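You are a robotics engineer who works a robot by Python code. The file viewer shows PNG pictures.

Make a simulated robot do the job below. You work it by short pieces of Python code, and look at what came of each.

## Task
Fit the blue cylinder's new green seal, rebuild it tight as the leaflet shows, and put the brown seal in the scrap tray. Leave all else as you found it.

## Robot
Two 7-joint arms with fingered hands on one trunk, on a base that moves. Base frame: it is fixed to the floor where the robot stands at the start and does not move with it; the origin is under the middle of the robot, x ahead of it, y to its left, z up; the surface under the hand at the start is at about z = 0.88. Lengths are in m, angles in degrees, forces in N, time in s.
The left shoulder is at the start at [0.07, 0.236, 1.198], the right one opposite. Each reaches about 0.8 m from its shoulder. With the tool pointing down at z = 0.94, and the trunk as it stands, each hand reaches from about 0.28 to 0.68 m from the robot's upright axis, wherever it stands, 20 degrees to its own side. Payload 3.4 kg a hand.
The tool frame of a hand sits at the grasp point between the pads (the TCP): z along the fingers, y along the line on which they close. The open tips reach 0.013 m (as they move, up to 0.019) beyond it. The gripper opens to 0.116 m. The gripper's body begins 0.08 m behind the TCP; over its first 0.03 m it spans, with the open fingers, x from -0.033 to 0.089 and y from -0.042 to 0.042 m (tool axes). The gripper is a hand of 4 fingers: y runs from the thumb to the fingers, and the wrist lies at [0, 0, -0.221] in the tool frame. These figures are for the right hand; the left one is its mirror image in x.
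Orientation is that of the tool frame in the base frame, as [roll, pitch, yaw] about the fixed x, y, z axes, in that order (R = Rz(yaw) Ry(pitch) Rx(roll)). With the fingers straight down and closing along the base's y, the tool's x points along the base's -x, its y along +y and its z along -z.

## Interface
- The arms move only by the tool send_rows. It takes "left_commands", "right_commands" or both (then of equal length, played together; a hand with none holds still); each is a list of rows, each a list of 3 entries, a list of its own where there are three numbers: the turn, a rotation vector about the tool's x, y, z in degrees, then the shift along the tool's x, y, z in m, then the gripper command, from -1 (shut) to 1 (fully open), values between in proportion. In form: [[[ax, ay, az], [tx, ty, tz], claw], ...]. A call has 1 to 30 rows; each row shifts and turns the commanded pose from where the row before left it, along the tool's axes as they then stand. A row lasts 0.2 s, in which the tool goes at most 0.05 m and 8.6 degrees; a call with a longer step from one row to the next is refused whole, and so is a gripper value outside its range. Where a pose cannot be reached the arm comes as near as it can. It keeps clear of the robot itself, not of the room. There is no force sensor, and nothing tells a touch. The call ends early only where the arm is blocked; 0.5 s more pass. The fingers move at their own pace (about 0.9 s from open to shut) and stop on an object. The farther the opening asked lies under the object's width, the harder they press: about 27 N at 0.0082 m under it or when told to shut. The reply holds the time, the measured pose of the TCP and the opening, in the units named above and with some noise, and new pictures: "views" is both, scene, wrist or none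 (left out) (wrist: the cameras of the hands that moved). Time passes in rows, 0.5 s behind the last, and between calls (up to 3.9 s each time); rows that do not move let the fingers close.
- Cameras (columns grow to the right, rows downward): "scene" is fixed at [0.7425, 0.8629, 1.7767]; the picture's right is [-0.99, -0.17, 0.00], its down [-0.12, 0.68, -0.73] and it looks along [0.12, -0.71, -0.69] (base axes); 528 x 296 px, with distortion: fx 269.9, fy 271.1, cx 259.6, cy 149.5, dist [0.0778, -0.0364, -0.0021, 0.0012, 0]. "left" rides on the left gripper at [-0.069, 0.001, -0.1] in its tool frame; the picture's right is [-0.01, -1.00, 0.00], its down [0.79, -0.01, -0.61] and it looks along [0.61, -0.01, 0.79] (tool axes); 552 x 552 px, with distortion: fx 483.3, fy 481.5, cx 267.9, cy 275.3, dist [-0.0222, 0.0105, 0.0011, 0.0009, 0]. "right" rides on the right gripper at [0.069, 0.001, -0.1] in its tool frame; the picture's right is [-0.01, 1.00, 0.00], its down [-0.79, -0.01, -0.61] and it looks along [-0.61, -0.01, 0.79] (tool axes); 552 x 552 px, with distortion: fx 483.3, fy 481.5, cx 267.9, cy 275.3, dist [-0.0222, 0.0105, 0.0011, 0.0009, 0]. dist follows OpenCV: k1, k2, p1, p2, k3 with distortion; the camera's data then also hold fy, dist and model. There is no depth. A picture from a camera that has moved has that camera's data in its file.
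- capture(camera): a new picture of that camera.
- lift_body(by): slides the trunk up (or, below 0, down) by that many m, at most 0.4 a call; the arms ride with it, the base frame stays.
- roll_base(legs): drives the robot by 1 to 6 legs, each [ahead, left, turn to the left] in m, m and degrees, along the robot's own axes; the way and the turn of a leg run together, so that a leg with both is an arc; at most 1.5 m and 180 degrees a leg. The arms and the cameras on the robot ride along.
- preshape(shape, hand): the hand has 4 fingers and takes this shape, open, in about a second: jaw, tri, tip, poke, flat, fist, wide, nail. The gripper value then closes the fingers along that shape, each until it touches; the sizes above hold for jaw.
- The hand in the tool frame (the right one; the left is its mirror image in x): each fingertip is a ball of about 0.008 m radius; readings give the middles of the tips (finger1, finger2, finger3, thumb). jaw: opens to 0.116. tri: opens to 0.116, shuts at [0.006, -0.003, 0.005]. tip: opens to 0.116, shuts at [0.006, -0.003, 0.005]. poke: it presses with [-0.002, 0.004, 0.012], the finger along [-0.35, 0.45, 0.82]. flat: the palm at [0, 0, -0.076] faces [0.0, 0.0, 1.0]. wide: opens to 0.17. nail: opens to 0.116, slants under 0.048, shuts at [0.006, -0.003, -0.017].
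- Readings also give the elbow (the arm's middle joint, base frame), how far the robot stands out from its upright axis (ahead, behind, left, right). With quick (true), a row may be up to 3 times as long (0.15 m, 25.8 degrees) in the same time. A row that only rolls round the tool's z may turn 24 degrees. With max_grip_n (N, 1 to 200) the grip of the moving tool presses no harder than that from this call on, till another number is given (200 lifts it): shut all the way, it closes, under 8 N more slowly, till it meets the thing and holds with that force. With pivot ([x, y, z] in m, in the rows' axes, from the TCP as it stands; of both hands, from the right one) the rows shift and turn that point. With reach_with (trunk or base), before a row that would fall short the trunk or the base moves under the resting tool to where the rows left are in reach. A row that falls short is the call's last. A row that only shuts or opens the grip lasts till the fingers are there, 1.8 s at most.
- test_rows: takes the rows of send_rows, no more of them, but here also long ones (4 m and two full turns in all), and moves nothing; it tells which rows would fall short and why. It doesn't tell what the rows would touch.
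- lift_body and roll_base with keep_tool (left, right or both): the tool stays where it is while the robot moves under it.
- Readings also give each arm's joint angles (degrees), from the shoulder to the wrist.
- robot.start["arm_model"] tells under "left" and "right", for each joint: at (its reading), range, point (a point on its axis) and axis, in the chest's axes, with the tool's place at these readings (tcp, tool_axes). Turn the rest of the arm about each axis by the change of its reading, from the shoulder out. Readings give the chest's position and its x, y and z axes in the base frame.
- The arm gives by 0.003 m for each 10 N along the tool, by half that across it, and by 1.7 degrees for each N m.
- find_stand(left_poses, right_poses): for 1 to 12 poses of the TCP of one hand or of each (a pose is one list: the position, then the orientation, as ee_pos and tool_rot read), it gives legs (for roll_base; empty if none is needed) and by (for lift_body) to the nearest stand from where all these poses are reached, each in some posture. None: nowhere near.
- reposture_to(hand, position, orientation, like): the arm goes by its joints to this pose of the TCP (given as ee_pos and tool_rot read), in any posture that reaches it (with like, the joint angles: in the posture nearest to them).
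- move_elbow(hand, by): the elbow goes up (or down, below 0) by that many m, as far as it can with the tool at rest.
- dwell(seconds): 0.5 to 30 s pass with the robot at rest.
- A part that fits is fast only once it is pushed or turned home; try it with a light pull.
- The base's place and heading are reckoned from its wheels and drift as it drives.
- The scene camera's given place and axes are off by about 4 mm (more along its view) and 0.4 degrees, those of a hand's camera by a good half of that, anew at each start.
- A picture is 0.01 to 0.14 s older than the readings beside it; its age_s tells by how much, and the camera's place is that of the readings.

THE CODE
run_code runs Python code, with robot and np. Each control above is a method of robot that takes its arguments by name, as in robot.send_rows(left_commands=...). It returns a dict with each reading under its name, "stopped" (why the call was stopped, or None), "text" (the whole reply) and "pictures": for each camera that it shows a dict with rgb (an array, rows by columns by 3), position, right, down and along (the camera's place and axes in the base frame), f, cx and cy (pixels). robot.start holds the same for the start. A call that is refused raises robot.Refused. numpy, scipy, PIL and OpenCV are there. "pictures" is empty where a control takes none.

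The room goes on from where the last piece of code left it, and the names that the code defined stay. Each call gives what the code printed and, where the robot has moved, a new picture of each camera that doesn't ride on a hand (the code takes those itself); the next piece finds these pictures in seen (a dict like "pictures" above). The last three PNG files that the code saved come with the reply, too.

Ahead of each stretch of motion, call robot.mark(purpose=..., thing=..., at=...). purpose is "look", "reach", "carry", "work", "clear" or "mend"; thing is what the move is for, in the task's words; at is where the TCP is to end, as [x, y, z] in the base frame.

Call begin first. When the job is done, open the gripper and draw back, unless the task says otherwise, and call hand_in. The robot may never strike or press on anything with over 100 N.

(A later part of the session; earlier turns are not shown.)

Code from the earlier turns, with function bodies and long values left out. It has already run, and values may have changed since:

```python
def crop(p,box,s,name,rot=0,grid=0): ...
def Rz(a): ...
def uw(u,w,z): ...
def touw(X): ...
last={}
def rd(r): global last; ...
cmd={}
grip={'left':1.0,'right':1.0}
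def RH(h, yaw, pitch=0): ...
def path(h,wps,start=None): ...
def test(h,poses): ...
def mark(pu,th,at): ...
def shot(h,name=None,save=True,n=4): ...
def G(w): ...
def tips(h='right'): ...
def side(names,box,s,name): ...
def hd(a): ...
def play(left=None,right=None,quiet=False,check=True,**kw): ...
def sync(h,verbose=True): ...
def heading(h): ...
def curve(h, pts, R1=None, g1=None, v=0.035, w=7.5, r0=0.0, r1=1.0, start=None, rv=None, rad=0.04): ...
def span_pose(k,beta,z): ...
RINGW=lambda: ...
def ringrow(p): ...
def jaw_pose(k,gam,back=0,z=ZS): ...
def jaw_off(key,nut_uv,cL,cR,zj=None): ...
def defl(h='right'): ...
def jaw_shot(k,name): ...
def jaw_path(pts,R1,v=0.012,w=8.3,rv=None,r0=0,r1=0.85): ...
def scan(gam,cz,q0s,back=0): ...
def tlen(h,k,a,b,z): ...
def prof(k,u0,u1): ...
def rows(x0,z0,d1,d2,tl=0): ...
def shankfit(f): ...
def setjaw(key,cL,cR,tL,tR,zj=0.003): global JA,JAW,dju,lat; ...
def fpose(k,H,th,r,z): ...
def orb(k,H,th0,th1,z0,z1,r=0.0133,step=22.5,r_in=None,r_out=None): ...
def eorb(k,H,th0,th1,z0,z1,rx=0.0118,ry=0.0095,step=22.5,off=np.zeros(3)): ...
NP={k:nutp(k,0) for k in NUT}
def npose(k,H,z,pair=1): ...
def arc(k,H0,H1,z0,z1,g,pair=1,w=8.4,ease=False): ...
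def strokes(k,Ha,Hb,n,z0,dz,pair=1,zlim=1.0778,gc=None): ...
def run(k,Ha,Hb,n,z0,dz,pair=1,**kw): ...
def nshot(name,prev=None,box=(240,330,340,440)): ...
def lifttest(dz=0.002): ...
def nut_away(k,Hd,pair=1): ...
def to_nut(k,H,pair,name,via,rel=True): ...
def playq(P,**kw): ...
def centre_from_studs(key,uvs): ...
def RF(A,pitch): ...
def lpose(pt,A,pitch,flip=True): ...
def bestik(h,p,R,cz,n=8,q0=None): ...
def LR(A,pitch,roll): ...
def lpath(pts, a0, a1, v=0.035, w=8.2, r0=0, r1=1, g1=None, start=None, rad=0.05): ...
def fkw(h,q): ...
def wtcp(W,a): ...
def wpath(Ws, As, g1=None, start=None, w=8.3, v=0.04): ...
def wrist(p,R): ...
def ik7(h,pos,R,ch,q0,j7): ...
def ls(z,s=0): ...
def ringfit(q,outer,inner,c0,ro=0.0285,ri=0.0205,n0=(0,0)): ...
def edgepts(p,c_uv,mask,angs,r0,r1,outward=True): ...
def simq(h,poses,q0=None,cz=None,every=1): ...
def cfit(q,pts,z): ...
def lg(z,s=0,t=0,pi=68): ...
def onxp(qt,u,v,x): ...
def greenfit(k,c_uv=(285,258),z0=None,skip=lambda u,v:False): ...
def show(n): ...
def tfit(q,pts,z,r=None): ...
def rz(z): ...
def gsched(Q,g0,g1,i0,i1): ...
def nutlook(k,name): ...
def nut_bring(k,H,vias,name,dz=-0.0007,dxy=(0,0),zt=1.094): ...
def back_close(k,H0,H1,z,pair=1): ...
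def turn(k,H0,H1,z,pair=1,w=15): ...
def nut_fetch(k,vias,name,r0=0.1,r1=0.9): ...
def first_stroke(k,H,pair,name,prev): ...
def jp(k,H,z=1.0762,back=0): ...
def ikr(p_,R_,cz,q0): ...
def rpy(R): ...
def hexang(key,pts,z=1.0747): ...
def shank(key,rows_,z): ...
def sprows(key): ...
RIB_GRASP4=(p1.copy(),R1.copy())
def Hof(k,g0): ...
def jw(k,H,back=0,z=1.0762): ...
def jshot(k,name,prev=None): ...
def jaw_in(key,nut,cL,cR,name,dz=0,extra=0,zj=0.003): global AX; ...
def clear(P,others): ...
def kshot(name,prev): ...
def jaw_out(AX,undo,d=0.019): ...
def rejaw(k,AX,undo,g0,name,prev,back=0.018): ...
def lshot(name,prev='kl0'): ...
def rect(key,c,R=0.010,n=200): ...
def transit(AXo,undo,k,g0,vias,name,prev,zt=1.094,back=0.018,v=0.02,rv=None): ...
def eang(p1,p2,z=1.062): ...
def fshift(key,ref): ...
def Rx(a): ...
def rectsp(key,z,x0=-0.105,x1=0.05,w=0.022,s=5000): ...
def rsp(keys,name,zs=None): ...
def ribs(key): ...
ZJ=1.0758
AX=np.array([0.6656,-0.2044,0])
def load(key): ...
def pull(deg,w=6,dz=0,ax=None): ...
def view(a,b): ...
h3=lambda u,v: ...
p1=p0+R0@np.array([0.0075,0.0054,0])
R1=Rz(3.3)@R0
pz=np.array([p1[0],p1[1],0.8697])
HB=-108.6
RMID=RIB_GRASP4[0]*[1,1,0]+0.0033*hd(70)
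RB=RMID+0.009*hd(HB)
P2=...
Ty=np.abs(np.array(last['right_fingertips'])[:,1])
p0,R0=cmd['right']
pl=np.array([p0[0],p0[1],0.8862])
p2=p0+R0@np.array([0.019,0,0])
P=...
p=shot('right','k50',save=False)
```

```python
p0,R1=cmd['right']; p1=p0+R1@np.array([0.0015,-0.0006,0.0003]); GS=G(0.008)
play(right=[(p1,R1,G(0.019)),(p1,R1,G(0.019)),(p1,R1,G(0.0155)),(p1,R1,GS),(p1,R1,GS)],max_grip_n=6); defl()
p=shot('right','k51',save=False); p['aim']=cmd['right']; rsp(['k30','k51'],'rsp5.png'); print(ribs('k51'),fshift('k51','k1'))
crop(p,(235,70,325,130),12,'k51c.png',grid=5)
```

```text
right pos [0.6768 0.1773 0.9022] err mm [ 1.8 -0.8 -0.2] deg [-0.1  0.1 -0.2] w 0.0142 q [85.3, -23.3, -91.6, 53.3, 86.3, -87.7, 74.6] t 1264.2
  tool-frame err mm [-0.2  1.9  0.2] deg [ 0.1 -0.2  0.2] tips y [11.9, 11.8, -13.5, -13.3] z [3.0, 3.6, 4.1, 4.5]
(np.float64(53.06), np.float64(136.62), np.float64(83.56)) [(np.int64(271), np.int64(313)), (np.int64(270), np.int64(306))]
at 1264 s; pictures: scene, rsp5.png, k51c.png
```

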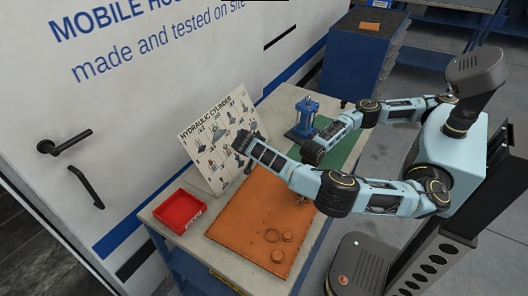

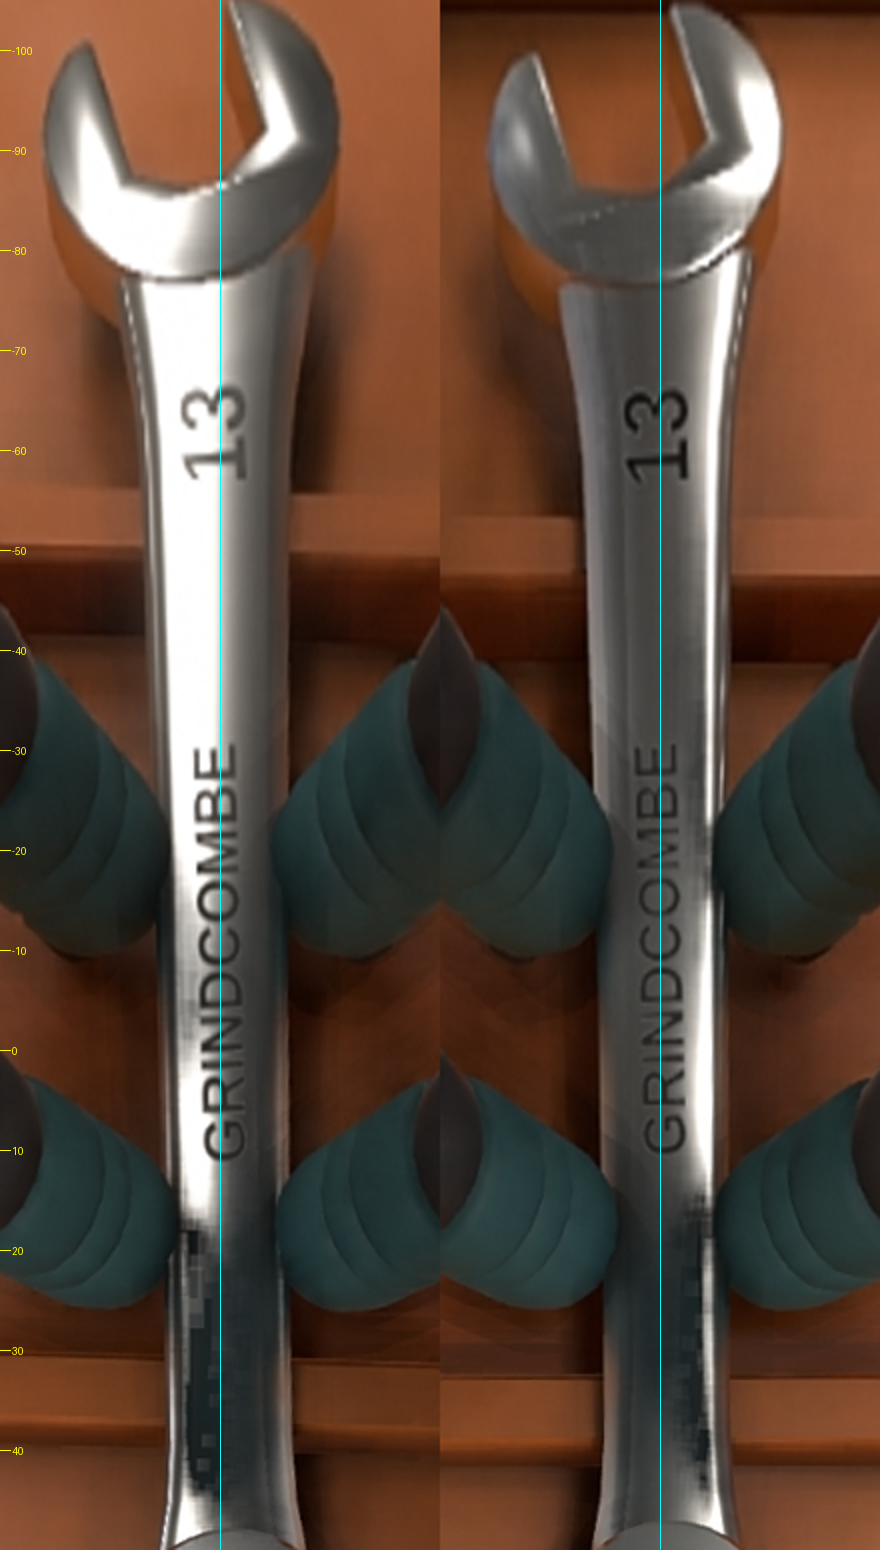

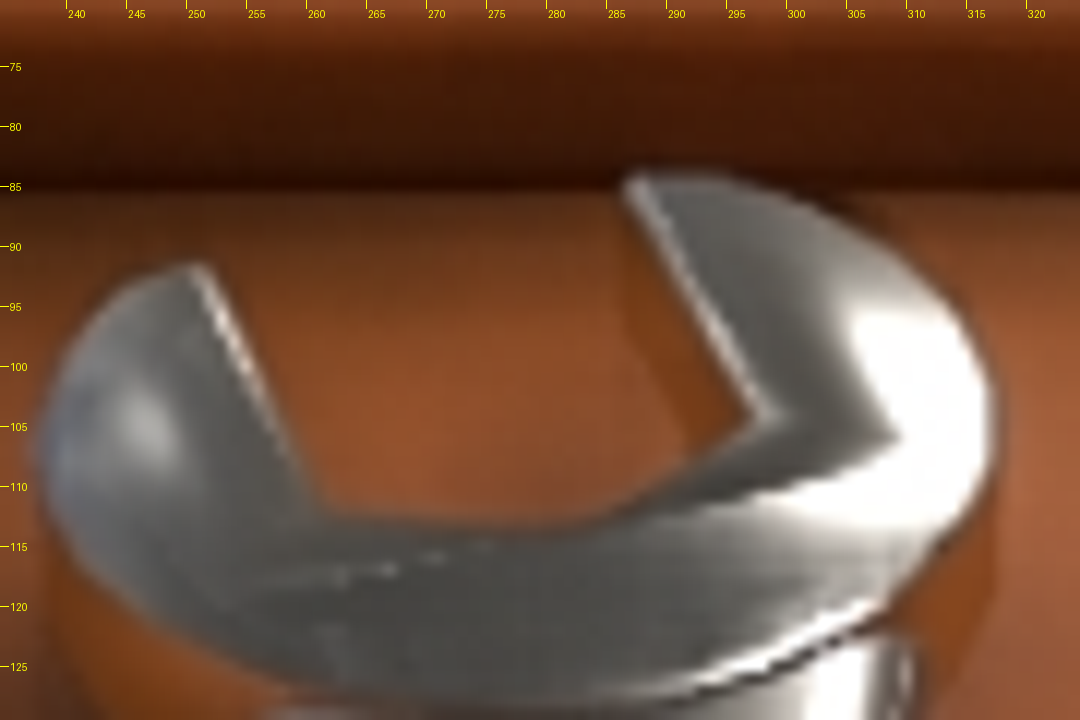

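```python
p0,R1=cmd['right']; p1=p0-[0,0,0.0008]
mark('mend','spanner',p1)
play(right=[(p0,R1,G(0.013)),(p0,R1,G(0.019)),(p1,R1,G(0.019)),(p1,R1,G(0.019)),(p1,R1,G(0.0155)),(p1,R1,GS),(p1,R1,GS)],max_grip_n=6); defl()
p=shot('right','k52',save=False); p['aim']=cmd['right']; rsp(['k30','k52'],'rsp6.png'); print(ribs('k52'),fshift('k52','k1'))
crop(p,(235,70,325,130),12,'k52c.png',grid=5)
```

```text
right pos [0.6754 0.1791 0.9009] err mm [ 0.4  1.  -0.7] deg [-0.   0.1 -0.2] w 0.0142 q [84.7, -23.3, -90.3, 53.5, 84.9, -88.5, 74.7] t 1266.8
  tool-frame err mm [1.1 0.  0.7] deg [ 0.1 -0.1  0.2] tips y [11.9, 11.8, -13.5, -13.3] z [3.0, 3.6, 4.1, 4.5]
(np.float64(51.92), np.float64(136.2), np.float64(84.28)) [(np.int64(271), np.int64(313)), (np.int64(270), np.int64(306))]
at 1267 s; pictures: scene, rsp6.png, k52c.png
```

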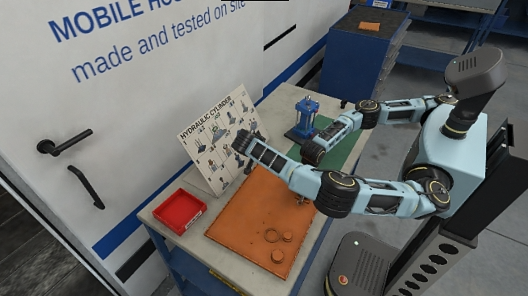

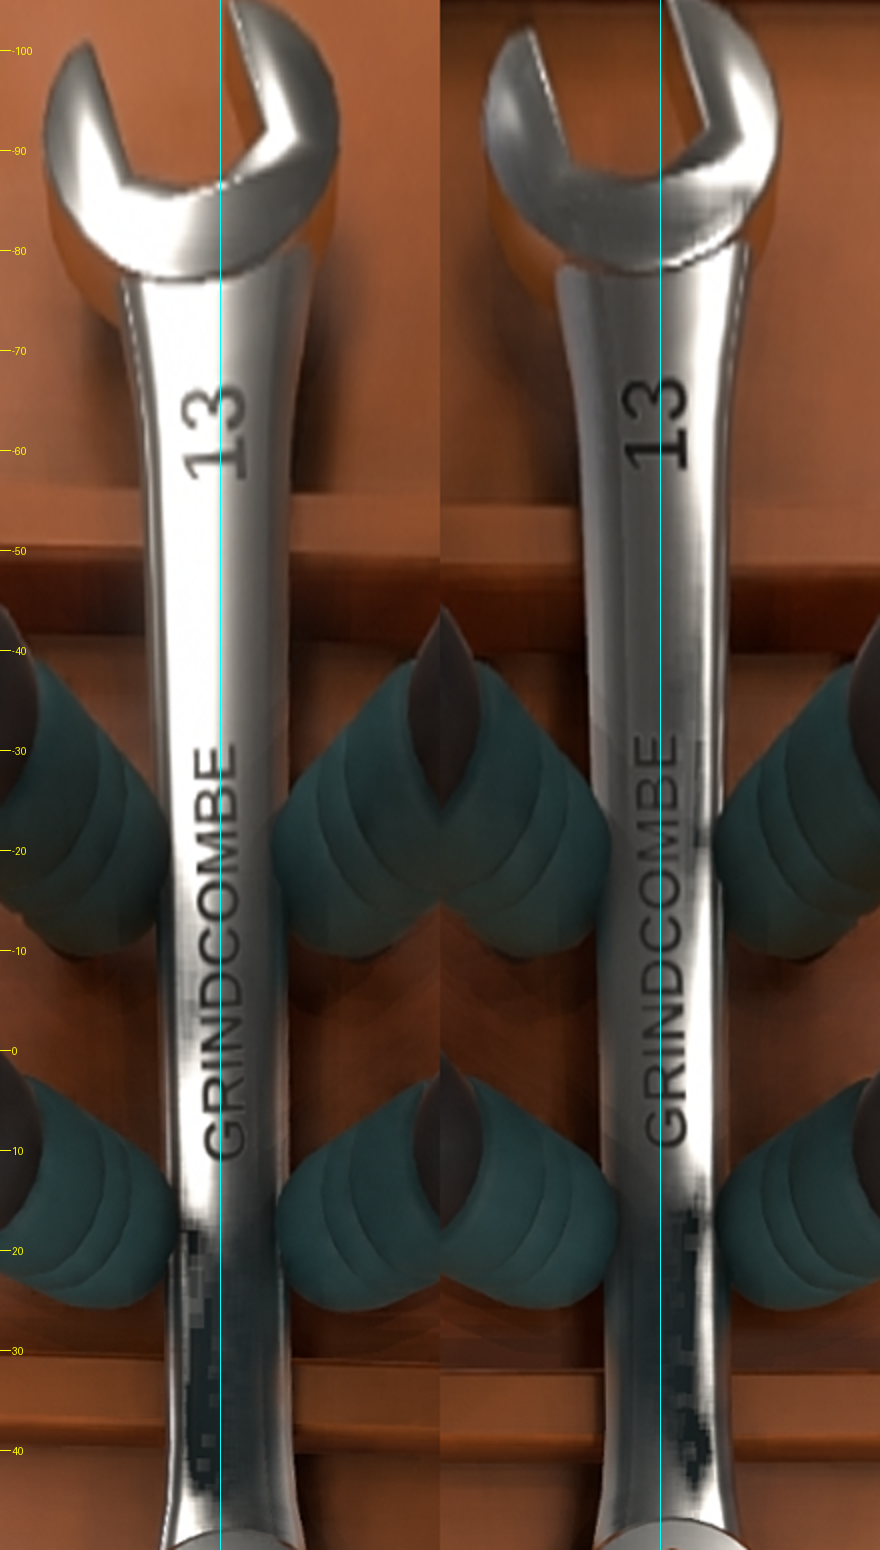

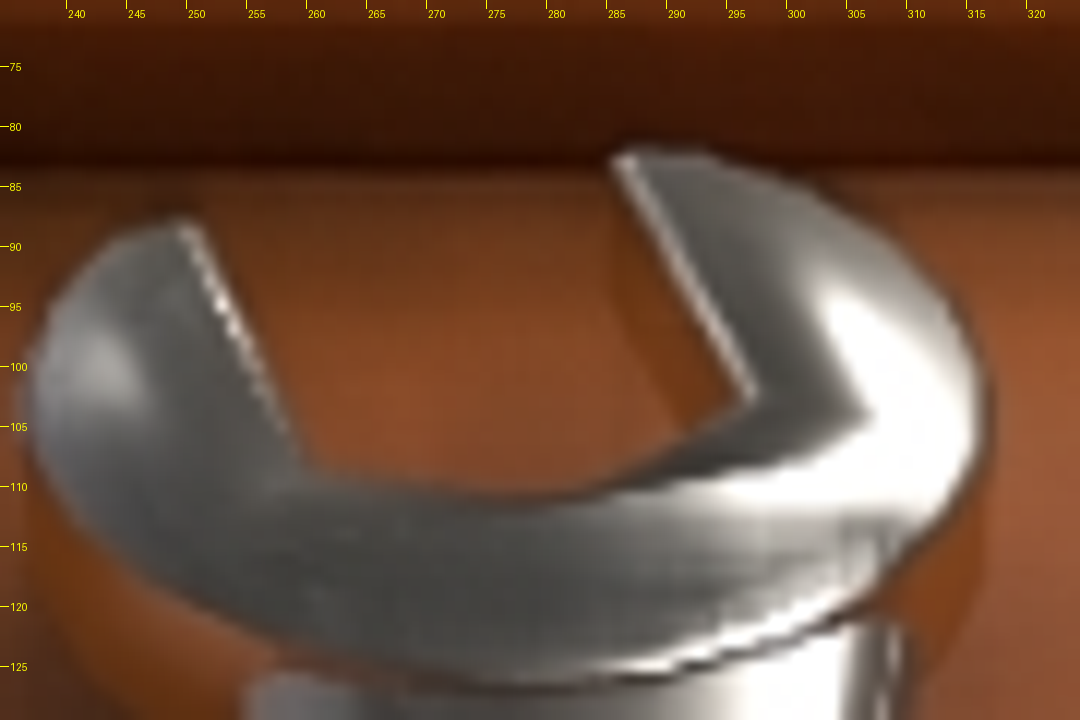

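```python
j,a1,a2=setjaw('k52',(259.5,108.3),(297,102.3),(250.3,88),(285.5,82.3))
JA=16.2; dju=np.array([-np.cos(np.radians(JA)),np.sin(np.radians(JA)),0]); lat=np.array([dju[1],-dju[0],0]); JAW=(j+0.00375*dju)*[1,1,0]; print(JAW)
p0,R0=cmd['right']; H=Hof('FL',135); print(H); NP['FL']=np.array([0.7447,-0.1850,0])
mark('carry','spanner to the fourth nut',jp('FL',H,ZJ,0.018)[0])
play(right=[(p0+[0,0,d],R0,GS) for d in (0.003,0.010,0.022)],quiet=True); defl()
assert last['right_grip_width']>0.006
r=rd(robot.lift_body(by=0.13)); print(r['stopped'],r['chest position']); sync('right',False); sync('left',False)
p0,R0=cmd['right']; e=jw('FL',H,0.018,ZJ)
pts=[np.array([0.665,0.02,1.095]),np.array([0.70,-0.125,1.096]),e+0.012*hd(H+180+JA)+[0,0,0.012],e]
Q=curve('right',pts,RH('right',H),v=0.028,w=8,start=(p0+R0@JAW,R0,GS),rad=0.03,r0=0.05,r1=0.7)
P=[(p-R@JAW,R,g) for p,R,g in Q]
for p,R,g in Q: print(p.round(3),end=' ')
play(right=P); defl(); jshot('FL','k53','k31'); rsp(['k52','k53'],'b.png'); q=shot('left','kl20'); q['aim']=cmd['left']
```

```text
jaw angle 16.5 14.9 width 0.0141 centre [-0.0921  0.0034  0.003 ]
[-0.09208623  0.00332091  0.        ]
-61.500000000000014
  tool-frame err mm [ 0.2 -0.6  0.5] deg [ 0.1 -0.1  0.2] tips y [11.9, 11.8, -13.5, -13.3] z [3.0, 3.6, 4.1, 4.5]
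None [0.231, 0.148, 1.2874]
[0.651 0.083 1.057] [0.654 0.068 1.067] [0.659 0.045 1.08 ] [0.665 0.021 1.091] [ 0.671 -0.004  1.095] [ 0.677 -0.03   1.095] [ 0.683 -0.056  1.096] [ 0.69  -0.082  1.096] [ 0.696 -0.107  1.096] [ 0.705 -0.132  1.094] [ 0.718 -0.155  1.089] [ 0.728 -0.168  1.081] [ 0.732 -0.172  1.076] right pos [ 0.6853 -0.0931  1.076 ] err mm [ 0.1 -0.2  0.2] deg [-0.   0.2  0. ] w 0.0144 q [87.1, 21.5, -84.2, 81.8, 86.6, -94.3, 10.6] t 1273.1
  tool-frame err mm [-0.3 -0.  -0.2] deg [ 0.2  0.1 -0. ] tips y [13.0, 13.1, -11.4, -13.3] z [4.1, 4.0, 2.3, 4.5]
pred nut [[262.   68.8]] H -61.5
at 1273 s; pictures: scene, a.png, b.png, kl20.png
```

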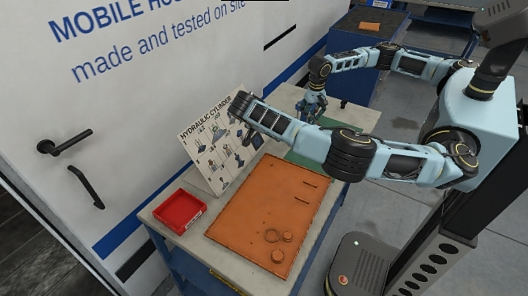

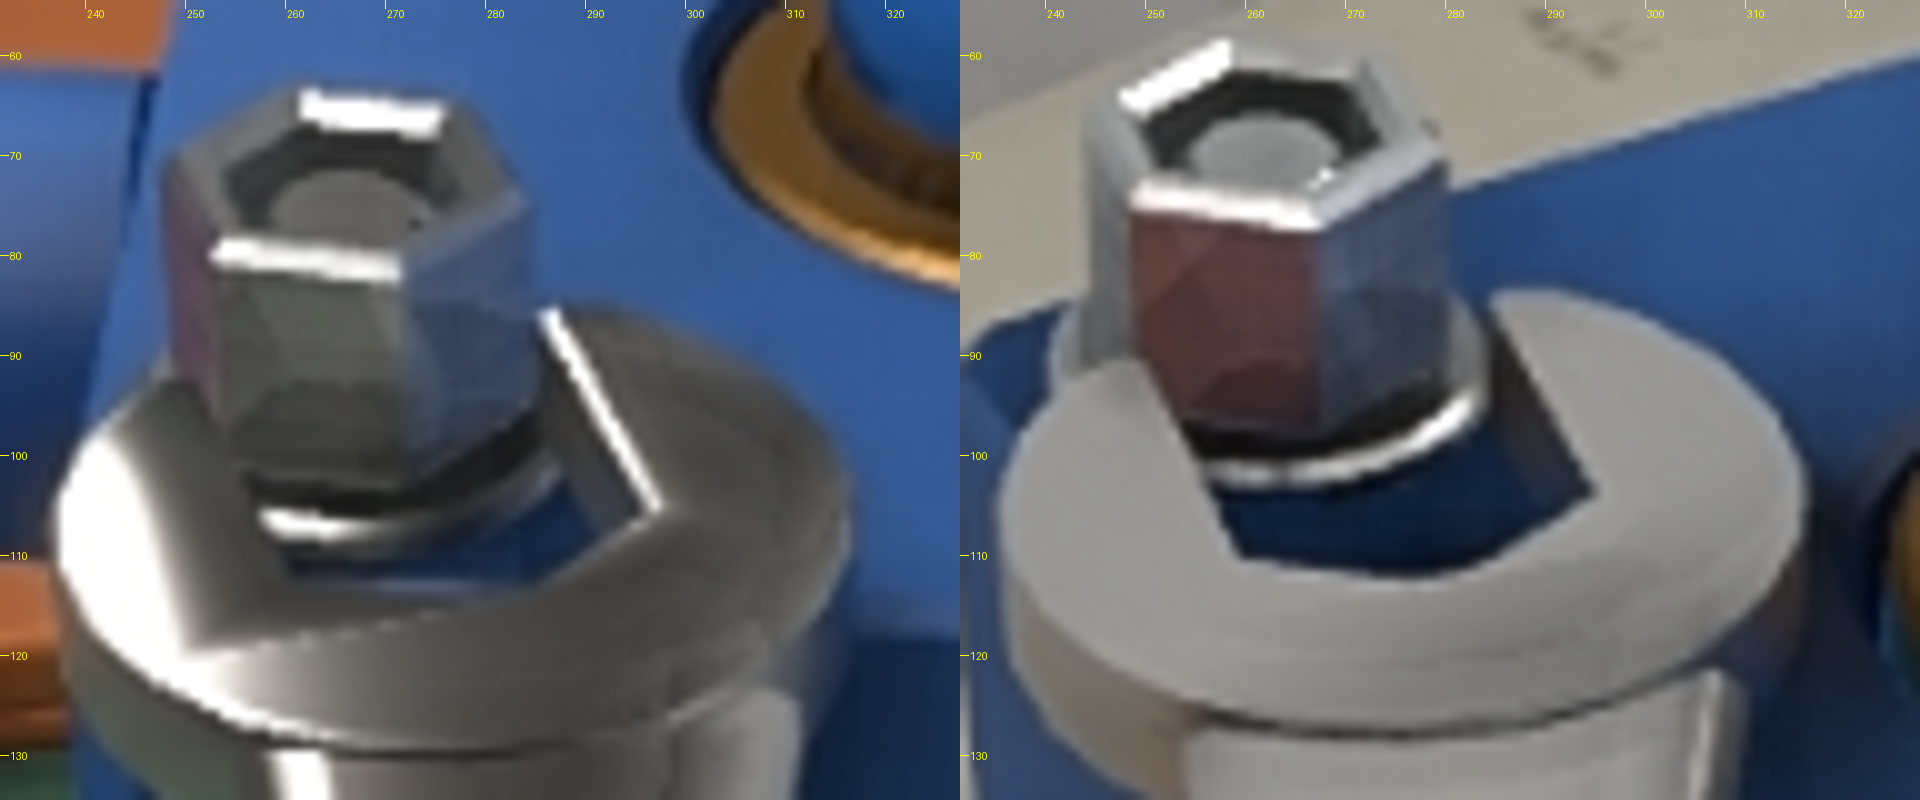

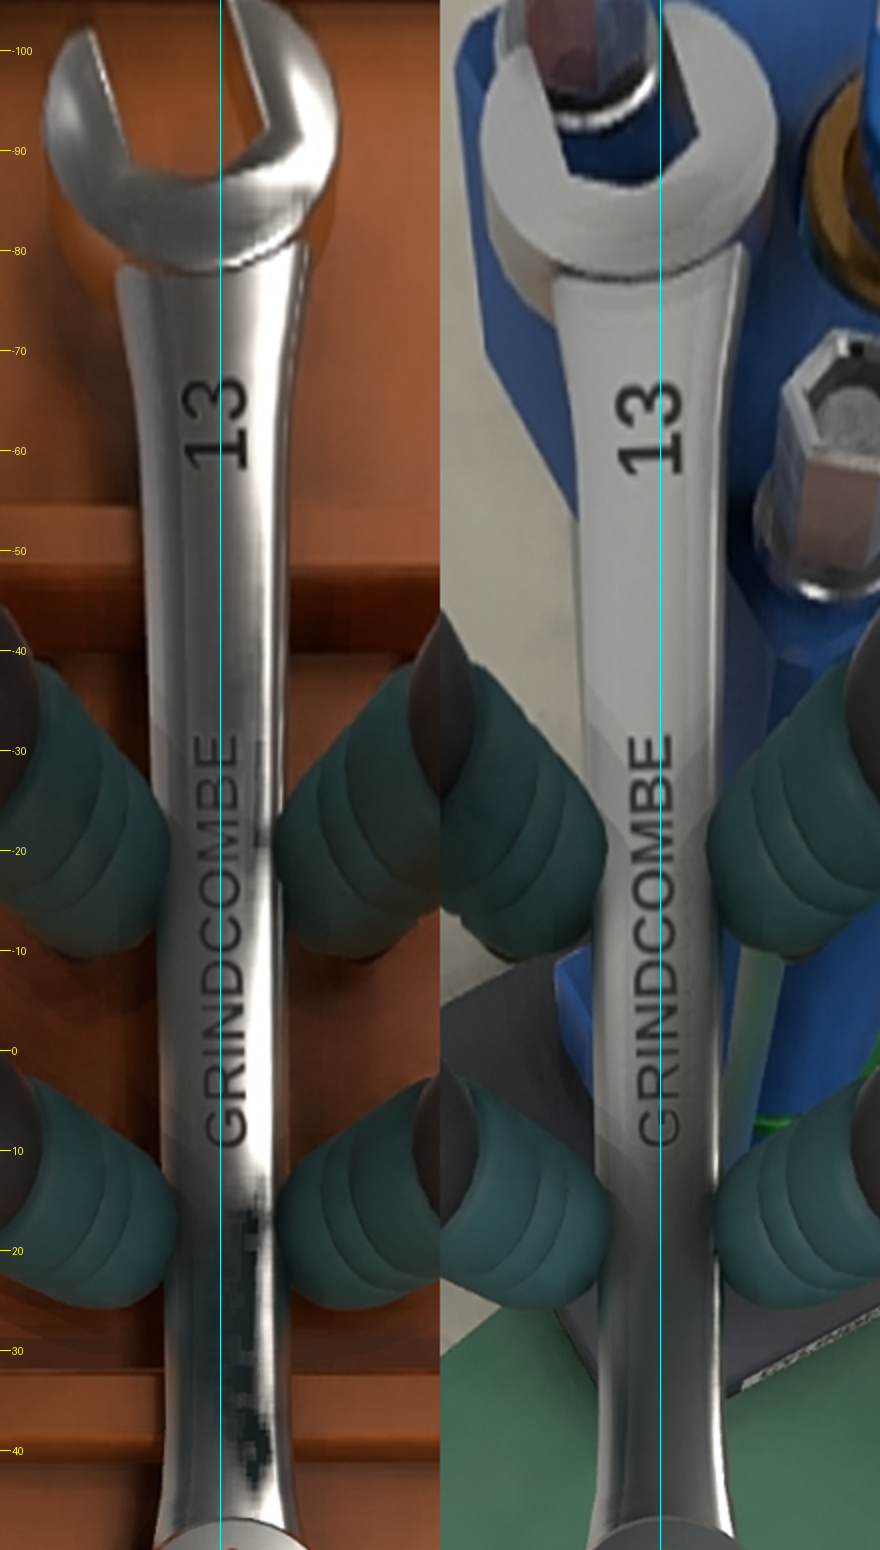

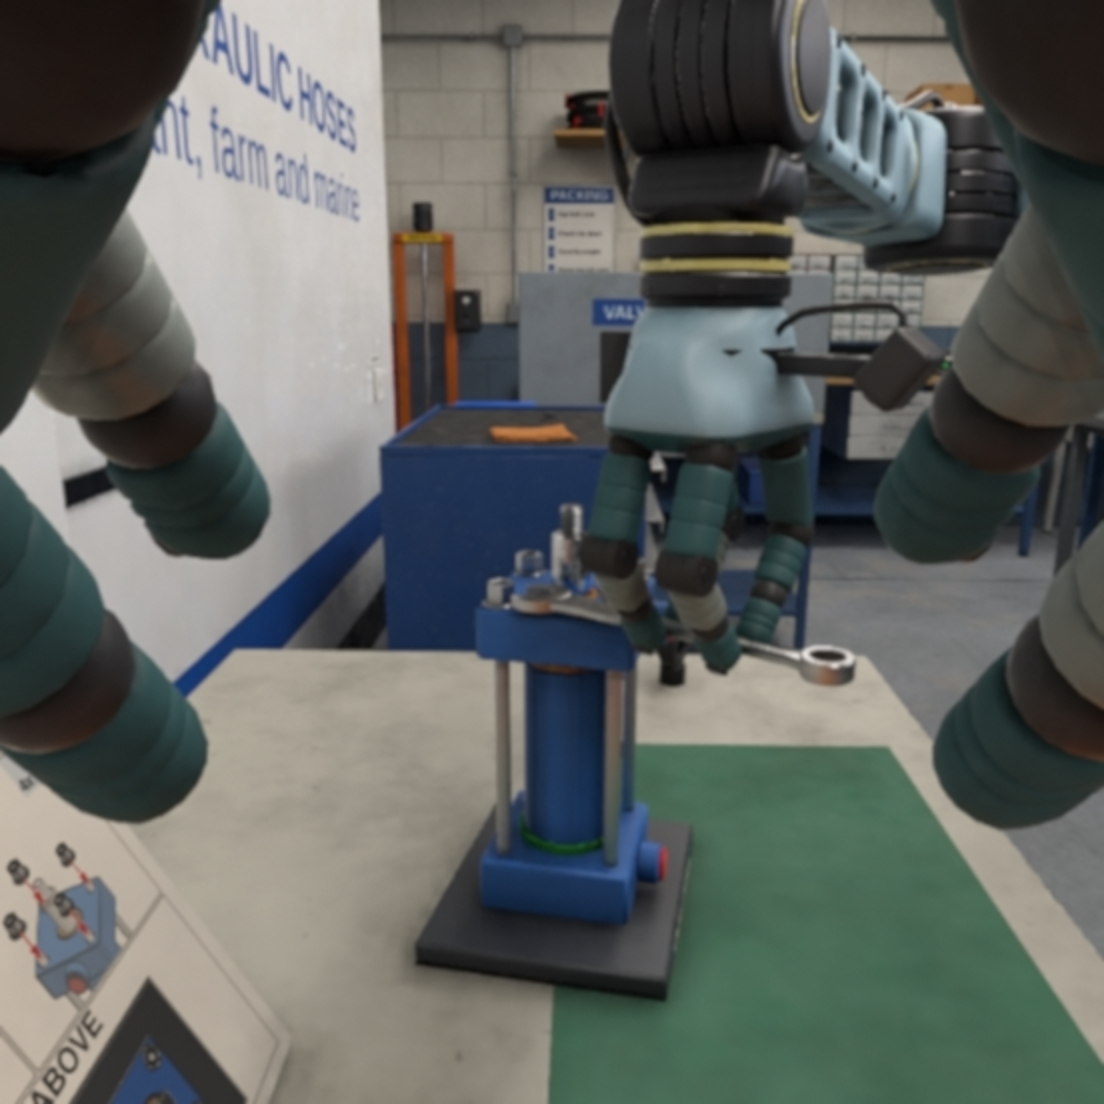

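```python
print(hexang('k53',[(243.8,64.8),(257.5,57.5),(273.7,59.5),(280,69.3),(267.3,77),(248.7,74.7)]))
pe=jp('FL',-61.5,ZJ); S_=[(*pe,GS)]+[(*jp('FL',H_,ZJ),GS) for H_ in range(-70,-132,-4)]; test('right',S_)
jaw_in('k53',(261.7,66.9),(259.3,109.7),(295,103.3),'k54',zj=0.0035,extra=0.0003,dz=-0.0004); print(AX,NP['FL'],fshift('k54','k1'))
```

```text
(np.float64(15.8), array([ 0.7454, -0.1861]), np.float64(7.3), np.float64(0.36))
right hand would fall short: row 16, 17 (row 16: the arm is stretched; short by 0.008 m and 4.0 degrees; no clear posture reaches the last pose from here; it does with the base 0.1 m ahead and 0.0 to the left; it does with the tool turned by [1.0, -15.0, 0.0] degrees about the base axes; with reach_with the robot looks for a place from which the rows are in reach)
right fingertips at the last pose, as now bent (base frame): [[0.823, -0.106, 1.072], [0.799, -0.135, 1.072], [0.779, -0.119, 1.073], [0.802, -0.09, 1.072]]
nut-jaw along 20.0 left -0.67 jaw [-0.0921  0.0037  0.0035]
  tool-frame err mm [-0.4  0.3 -1. ] deg [ 0.2  0.1 -0. ] tips y [12.6, 13.1, -13.0, -13.3] z [3.3, 4.0, 4.1, 4.5]
[ 0.74557517 -0.18688922  1.0753297 ] [ 0.7447 -0.185   0.    ] [(np.int64(269), np.int64(311)), (np.int64(268), np.int64(304))]
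at 1275 s; pictures: scene, a.png
```

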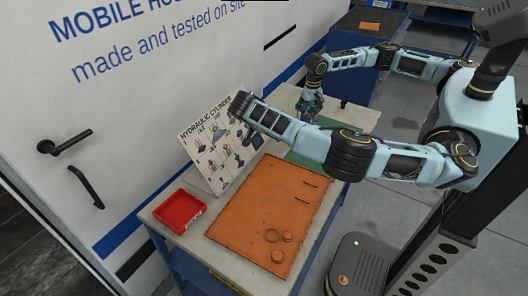

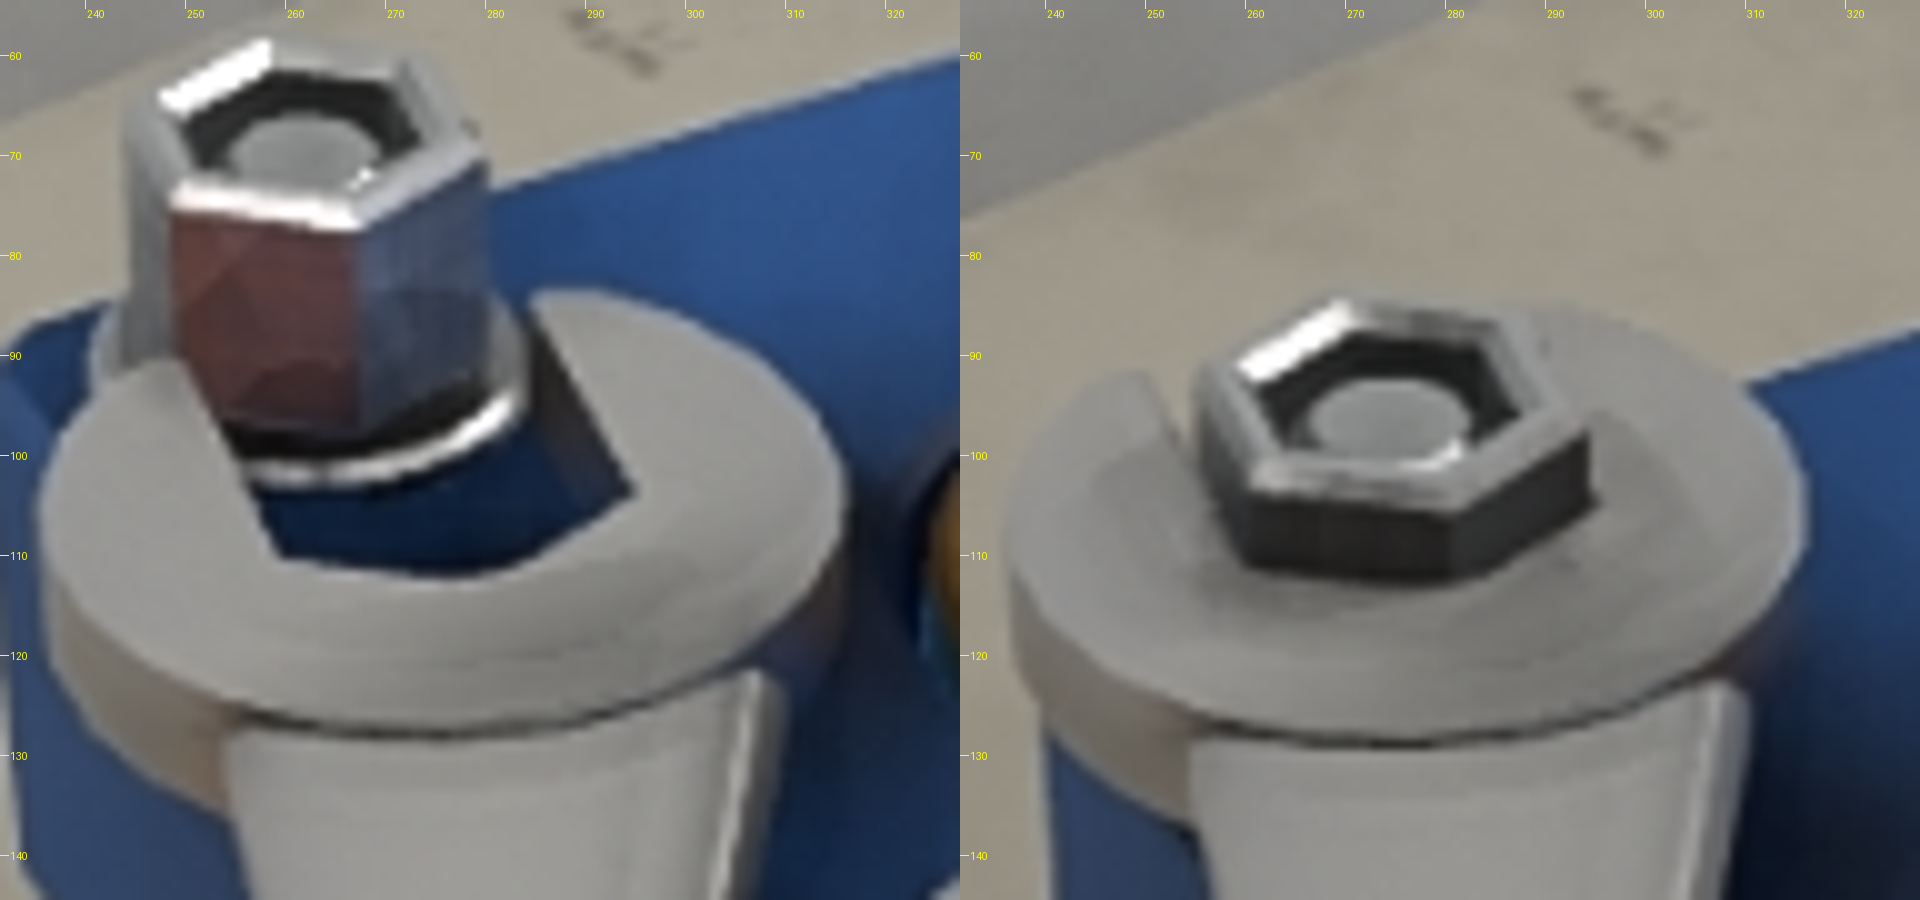

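```python
AX=np.array([0.7454,-0.1862,0]); KN=[55]; N0,F0=290.0,286.0
p0,R0=cmd['right']; JW=R0.T@((AX-p0)*[1,1,0]); ZP=p0[2]; HP=heading('right'); SH=0.0; print(JW)
def ppose(H_,sh,z): R=RH('right',H_); return (AX-R@JW+R@np.array([0,sh,0]))*[1,1,0]+[0,0,z],R
def pull2(deg,sh,w=5,dz=0):
    global HP,SH,ZP
    n=max(1,int(np.ceil(abs(deg)/w)))
    P=[(*ppose(HP-deg*(i+1)/n,SH+(sh-SH)*(i+1)/n,ZP+dz*(i+1)/n),GS) for i in range(n)]
    play(right=P,quiet=True); HP-=deg; SH=sh; ZP+=dz
    key='k%d'%KN[0]; KN[0]+=1; p=shot('right',key,save=False,n=3); L=load(key); e=cmd['right'][1].T@(p['tcp']-cmd['right'][0])*1000
    print(key,'H',round(HP,1),'sh',round(SH*1000,1),'load',L,'arm',e.round(1),'tips z',[round(t[2]*1000,1) for t in last['right_fingertips']]); return key,L[0]
mark('work','fourth nut: tighten with the spanner',ppose(-110,0,ZP)[0])
key,L=pull2(13,0.0005)
while L<1700 and HP>-116: key,L=pull2(min(14 if L<500 else 8,HP+119),min(0.005,0.005*(max(L,0)+200)/2500))
view('k54',key)
```

```text
[-9.14067568e-02  3.89863385e-03 -4.48635946e-05]
k55 H -74.5 sh 0.5 load (2893, np.float64(21.5), np.float64(6.0)) arm [-2.  -4.4  0.2] tips z [0.3, 4.1, 3.8, 5.5]
at 1276 s; pictures: scene, a.png, b.png
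```

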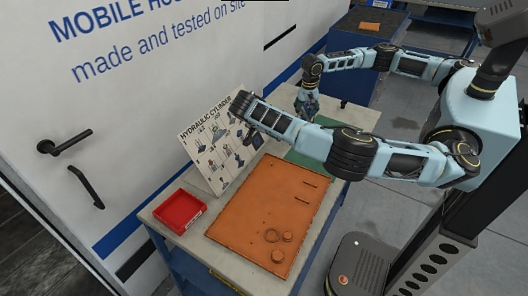

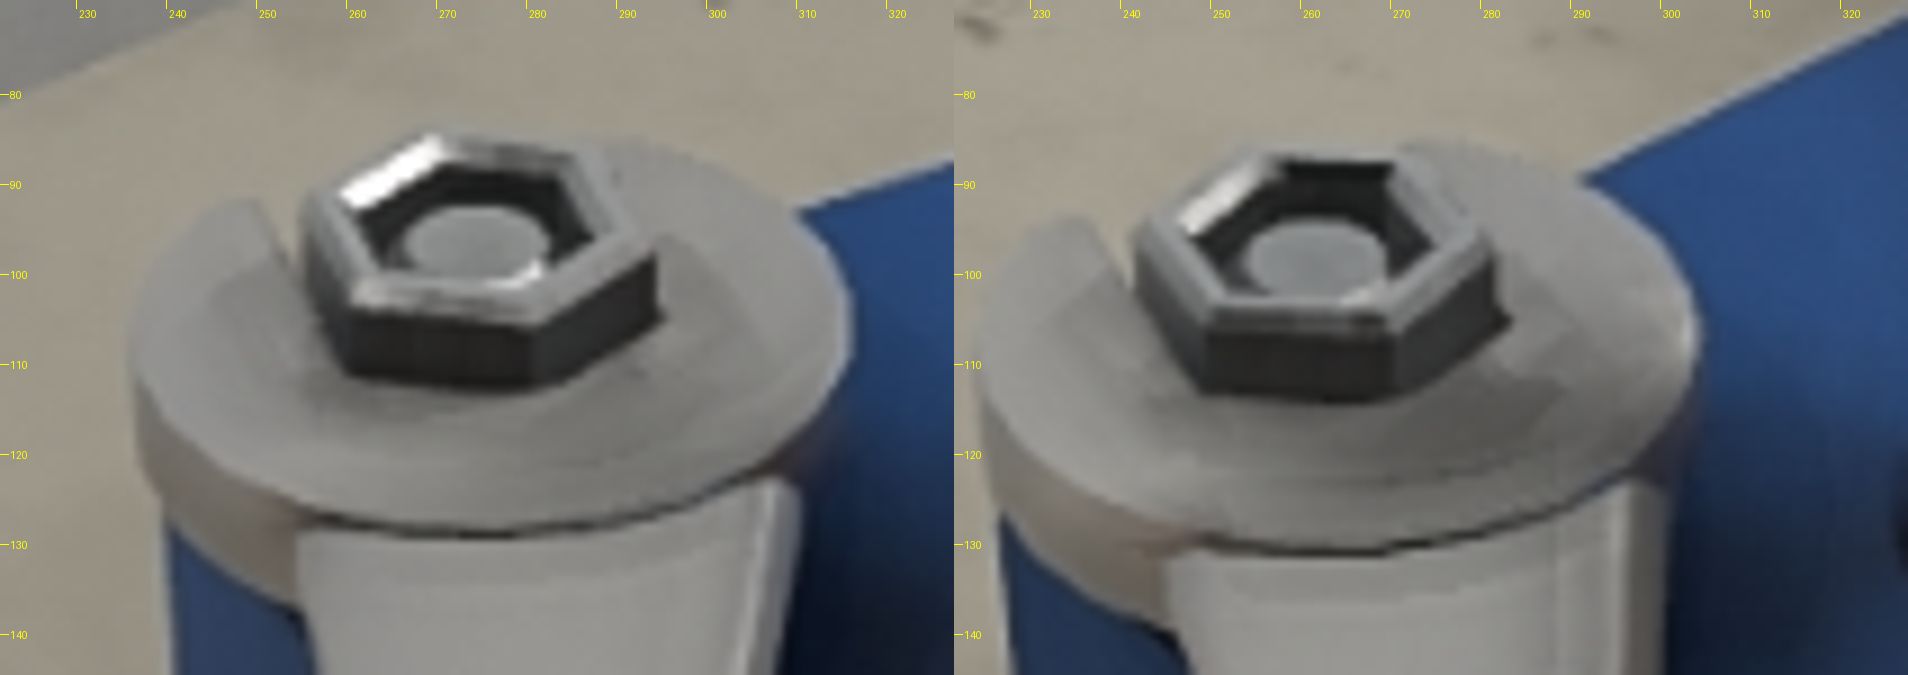

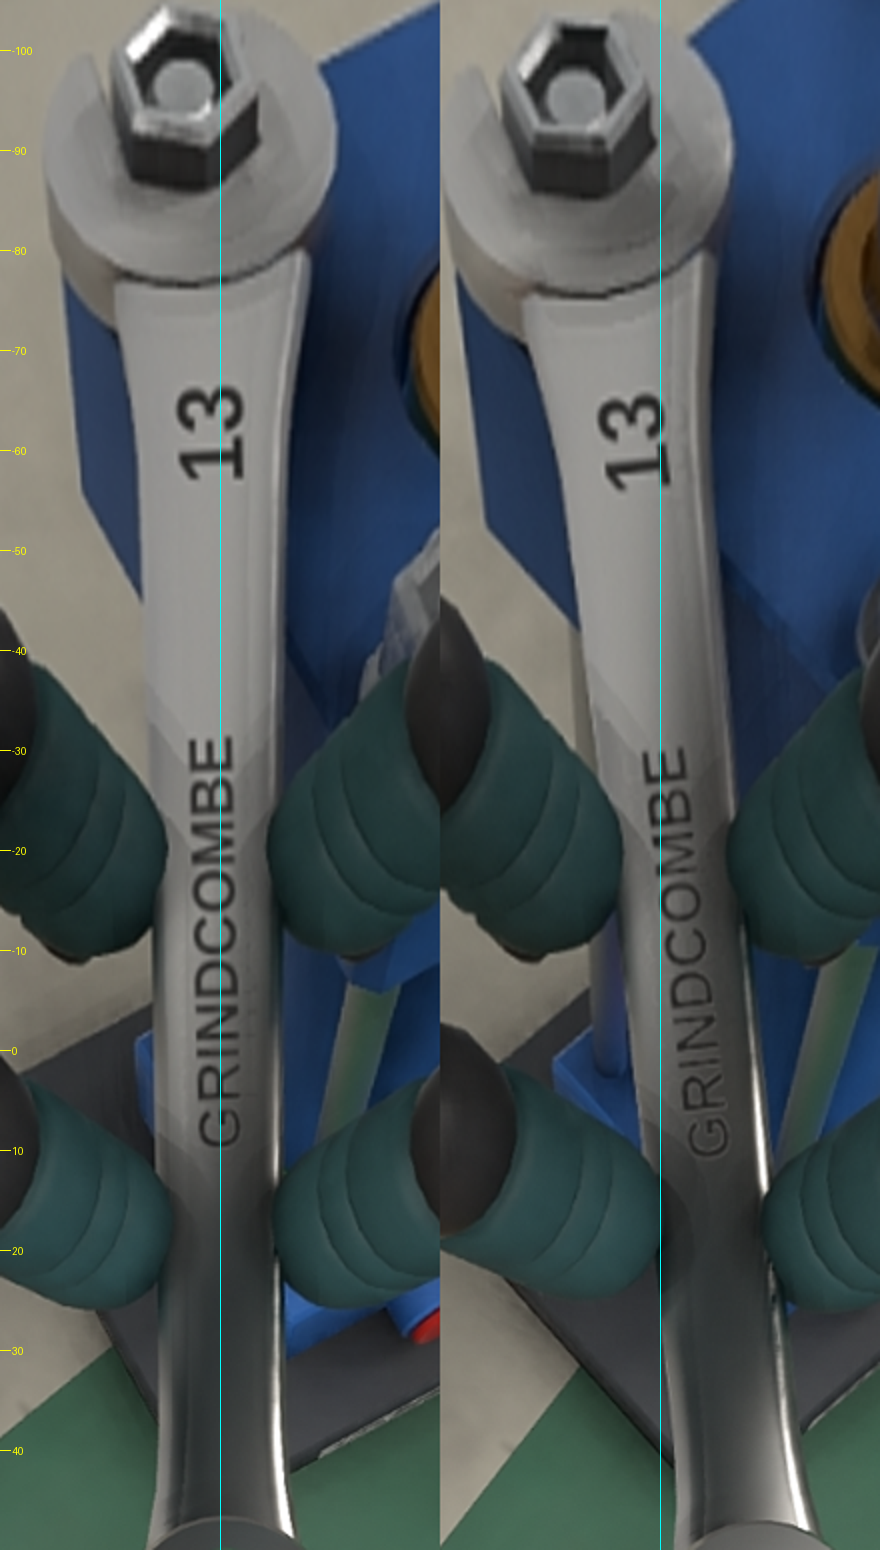

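```python
print(hexang('k55',[(241.5,95),(254,85.5),(271.5,86),(281,96.5),(270,106.5),(249.7,106)]))
play(right=[(*cmd['right'],GS)]*2,max_grip_n=2,quiet=True); defl()
p=shot('right','k56',save=False,n=3); KN=[57]; print(load('k56'),fshift('k55','k1'),fshift('k56','k1')); view('k55','k56'); lshot('kl21','kl20')
```

```text
(np.float64(12.1), array([ 0.7455, -0.1873]), np.float64(7.3), np.float64(0.44))
  tool-frame err mm [-1.3 -3.1  0.3] deg [ 0.1 -0.2 -0.2] tips y [11.9, 11.0, -17.5, -19.7] z [4.1, 2.6, 4.7, 4.1]
(3883, np.float64(26.5), np.float64(11.0)) [(np.int64(291), np.int64(332)), (np.int64(274), np.int64(310))] [(np.int64(293), np.int64(340)), (np.int64(276), np.int64(318))]
{'head': [-21.24, 2.45], 'plate': [-0.67, 0.56], 'tray': [-1.44, 0.75], 'mat': [-0.62, 0.05]}
at 1277 s; pictures: scene, a.png, b.png
```

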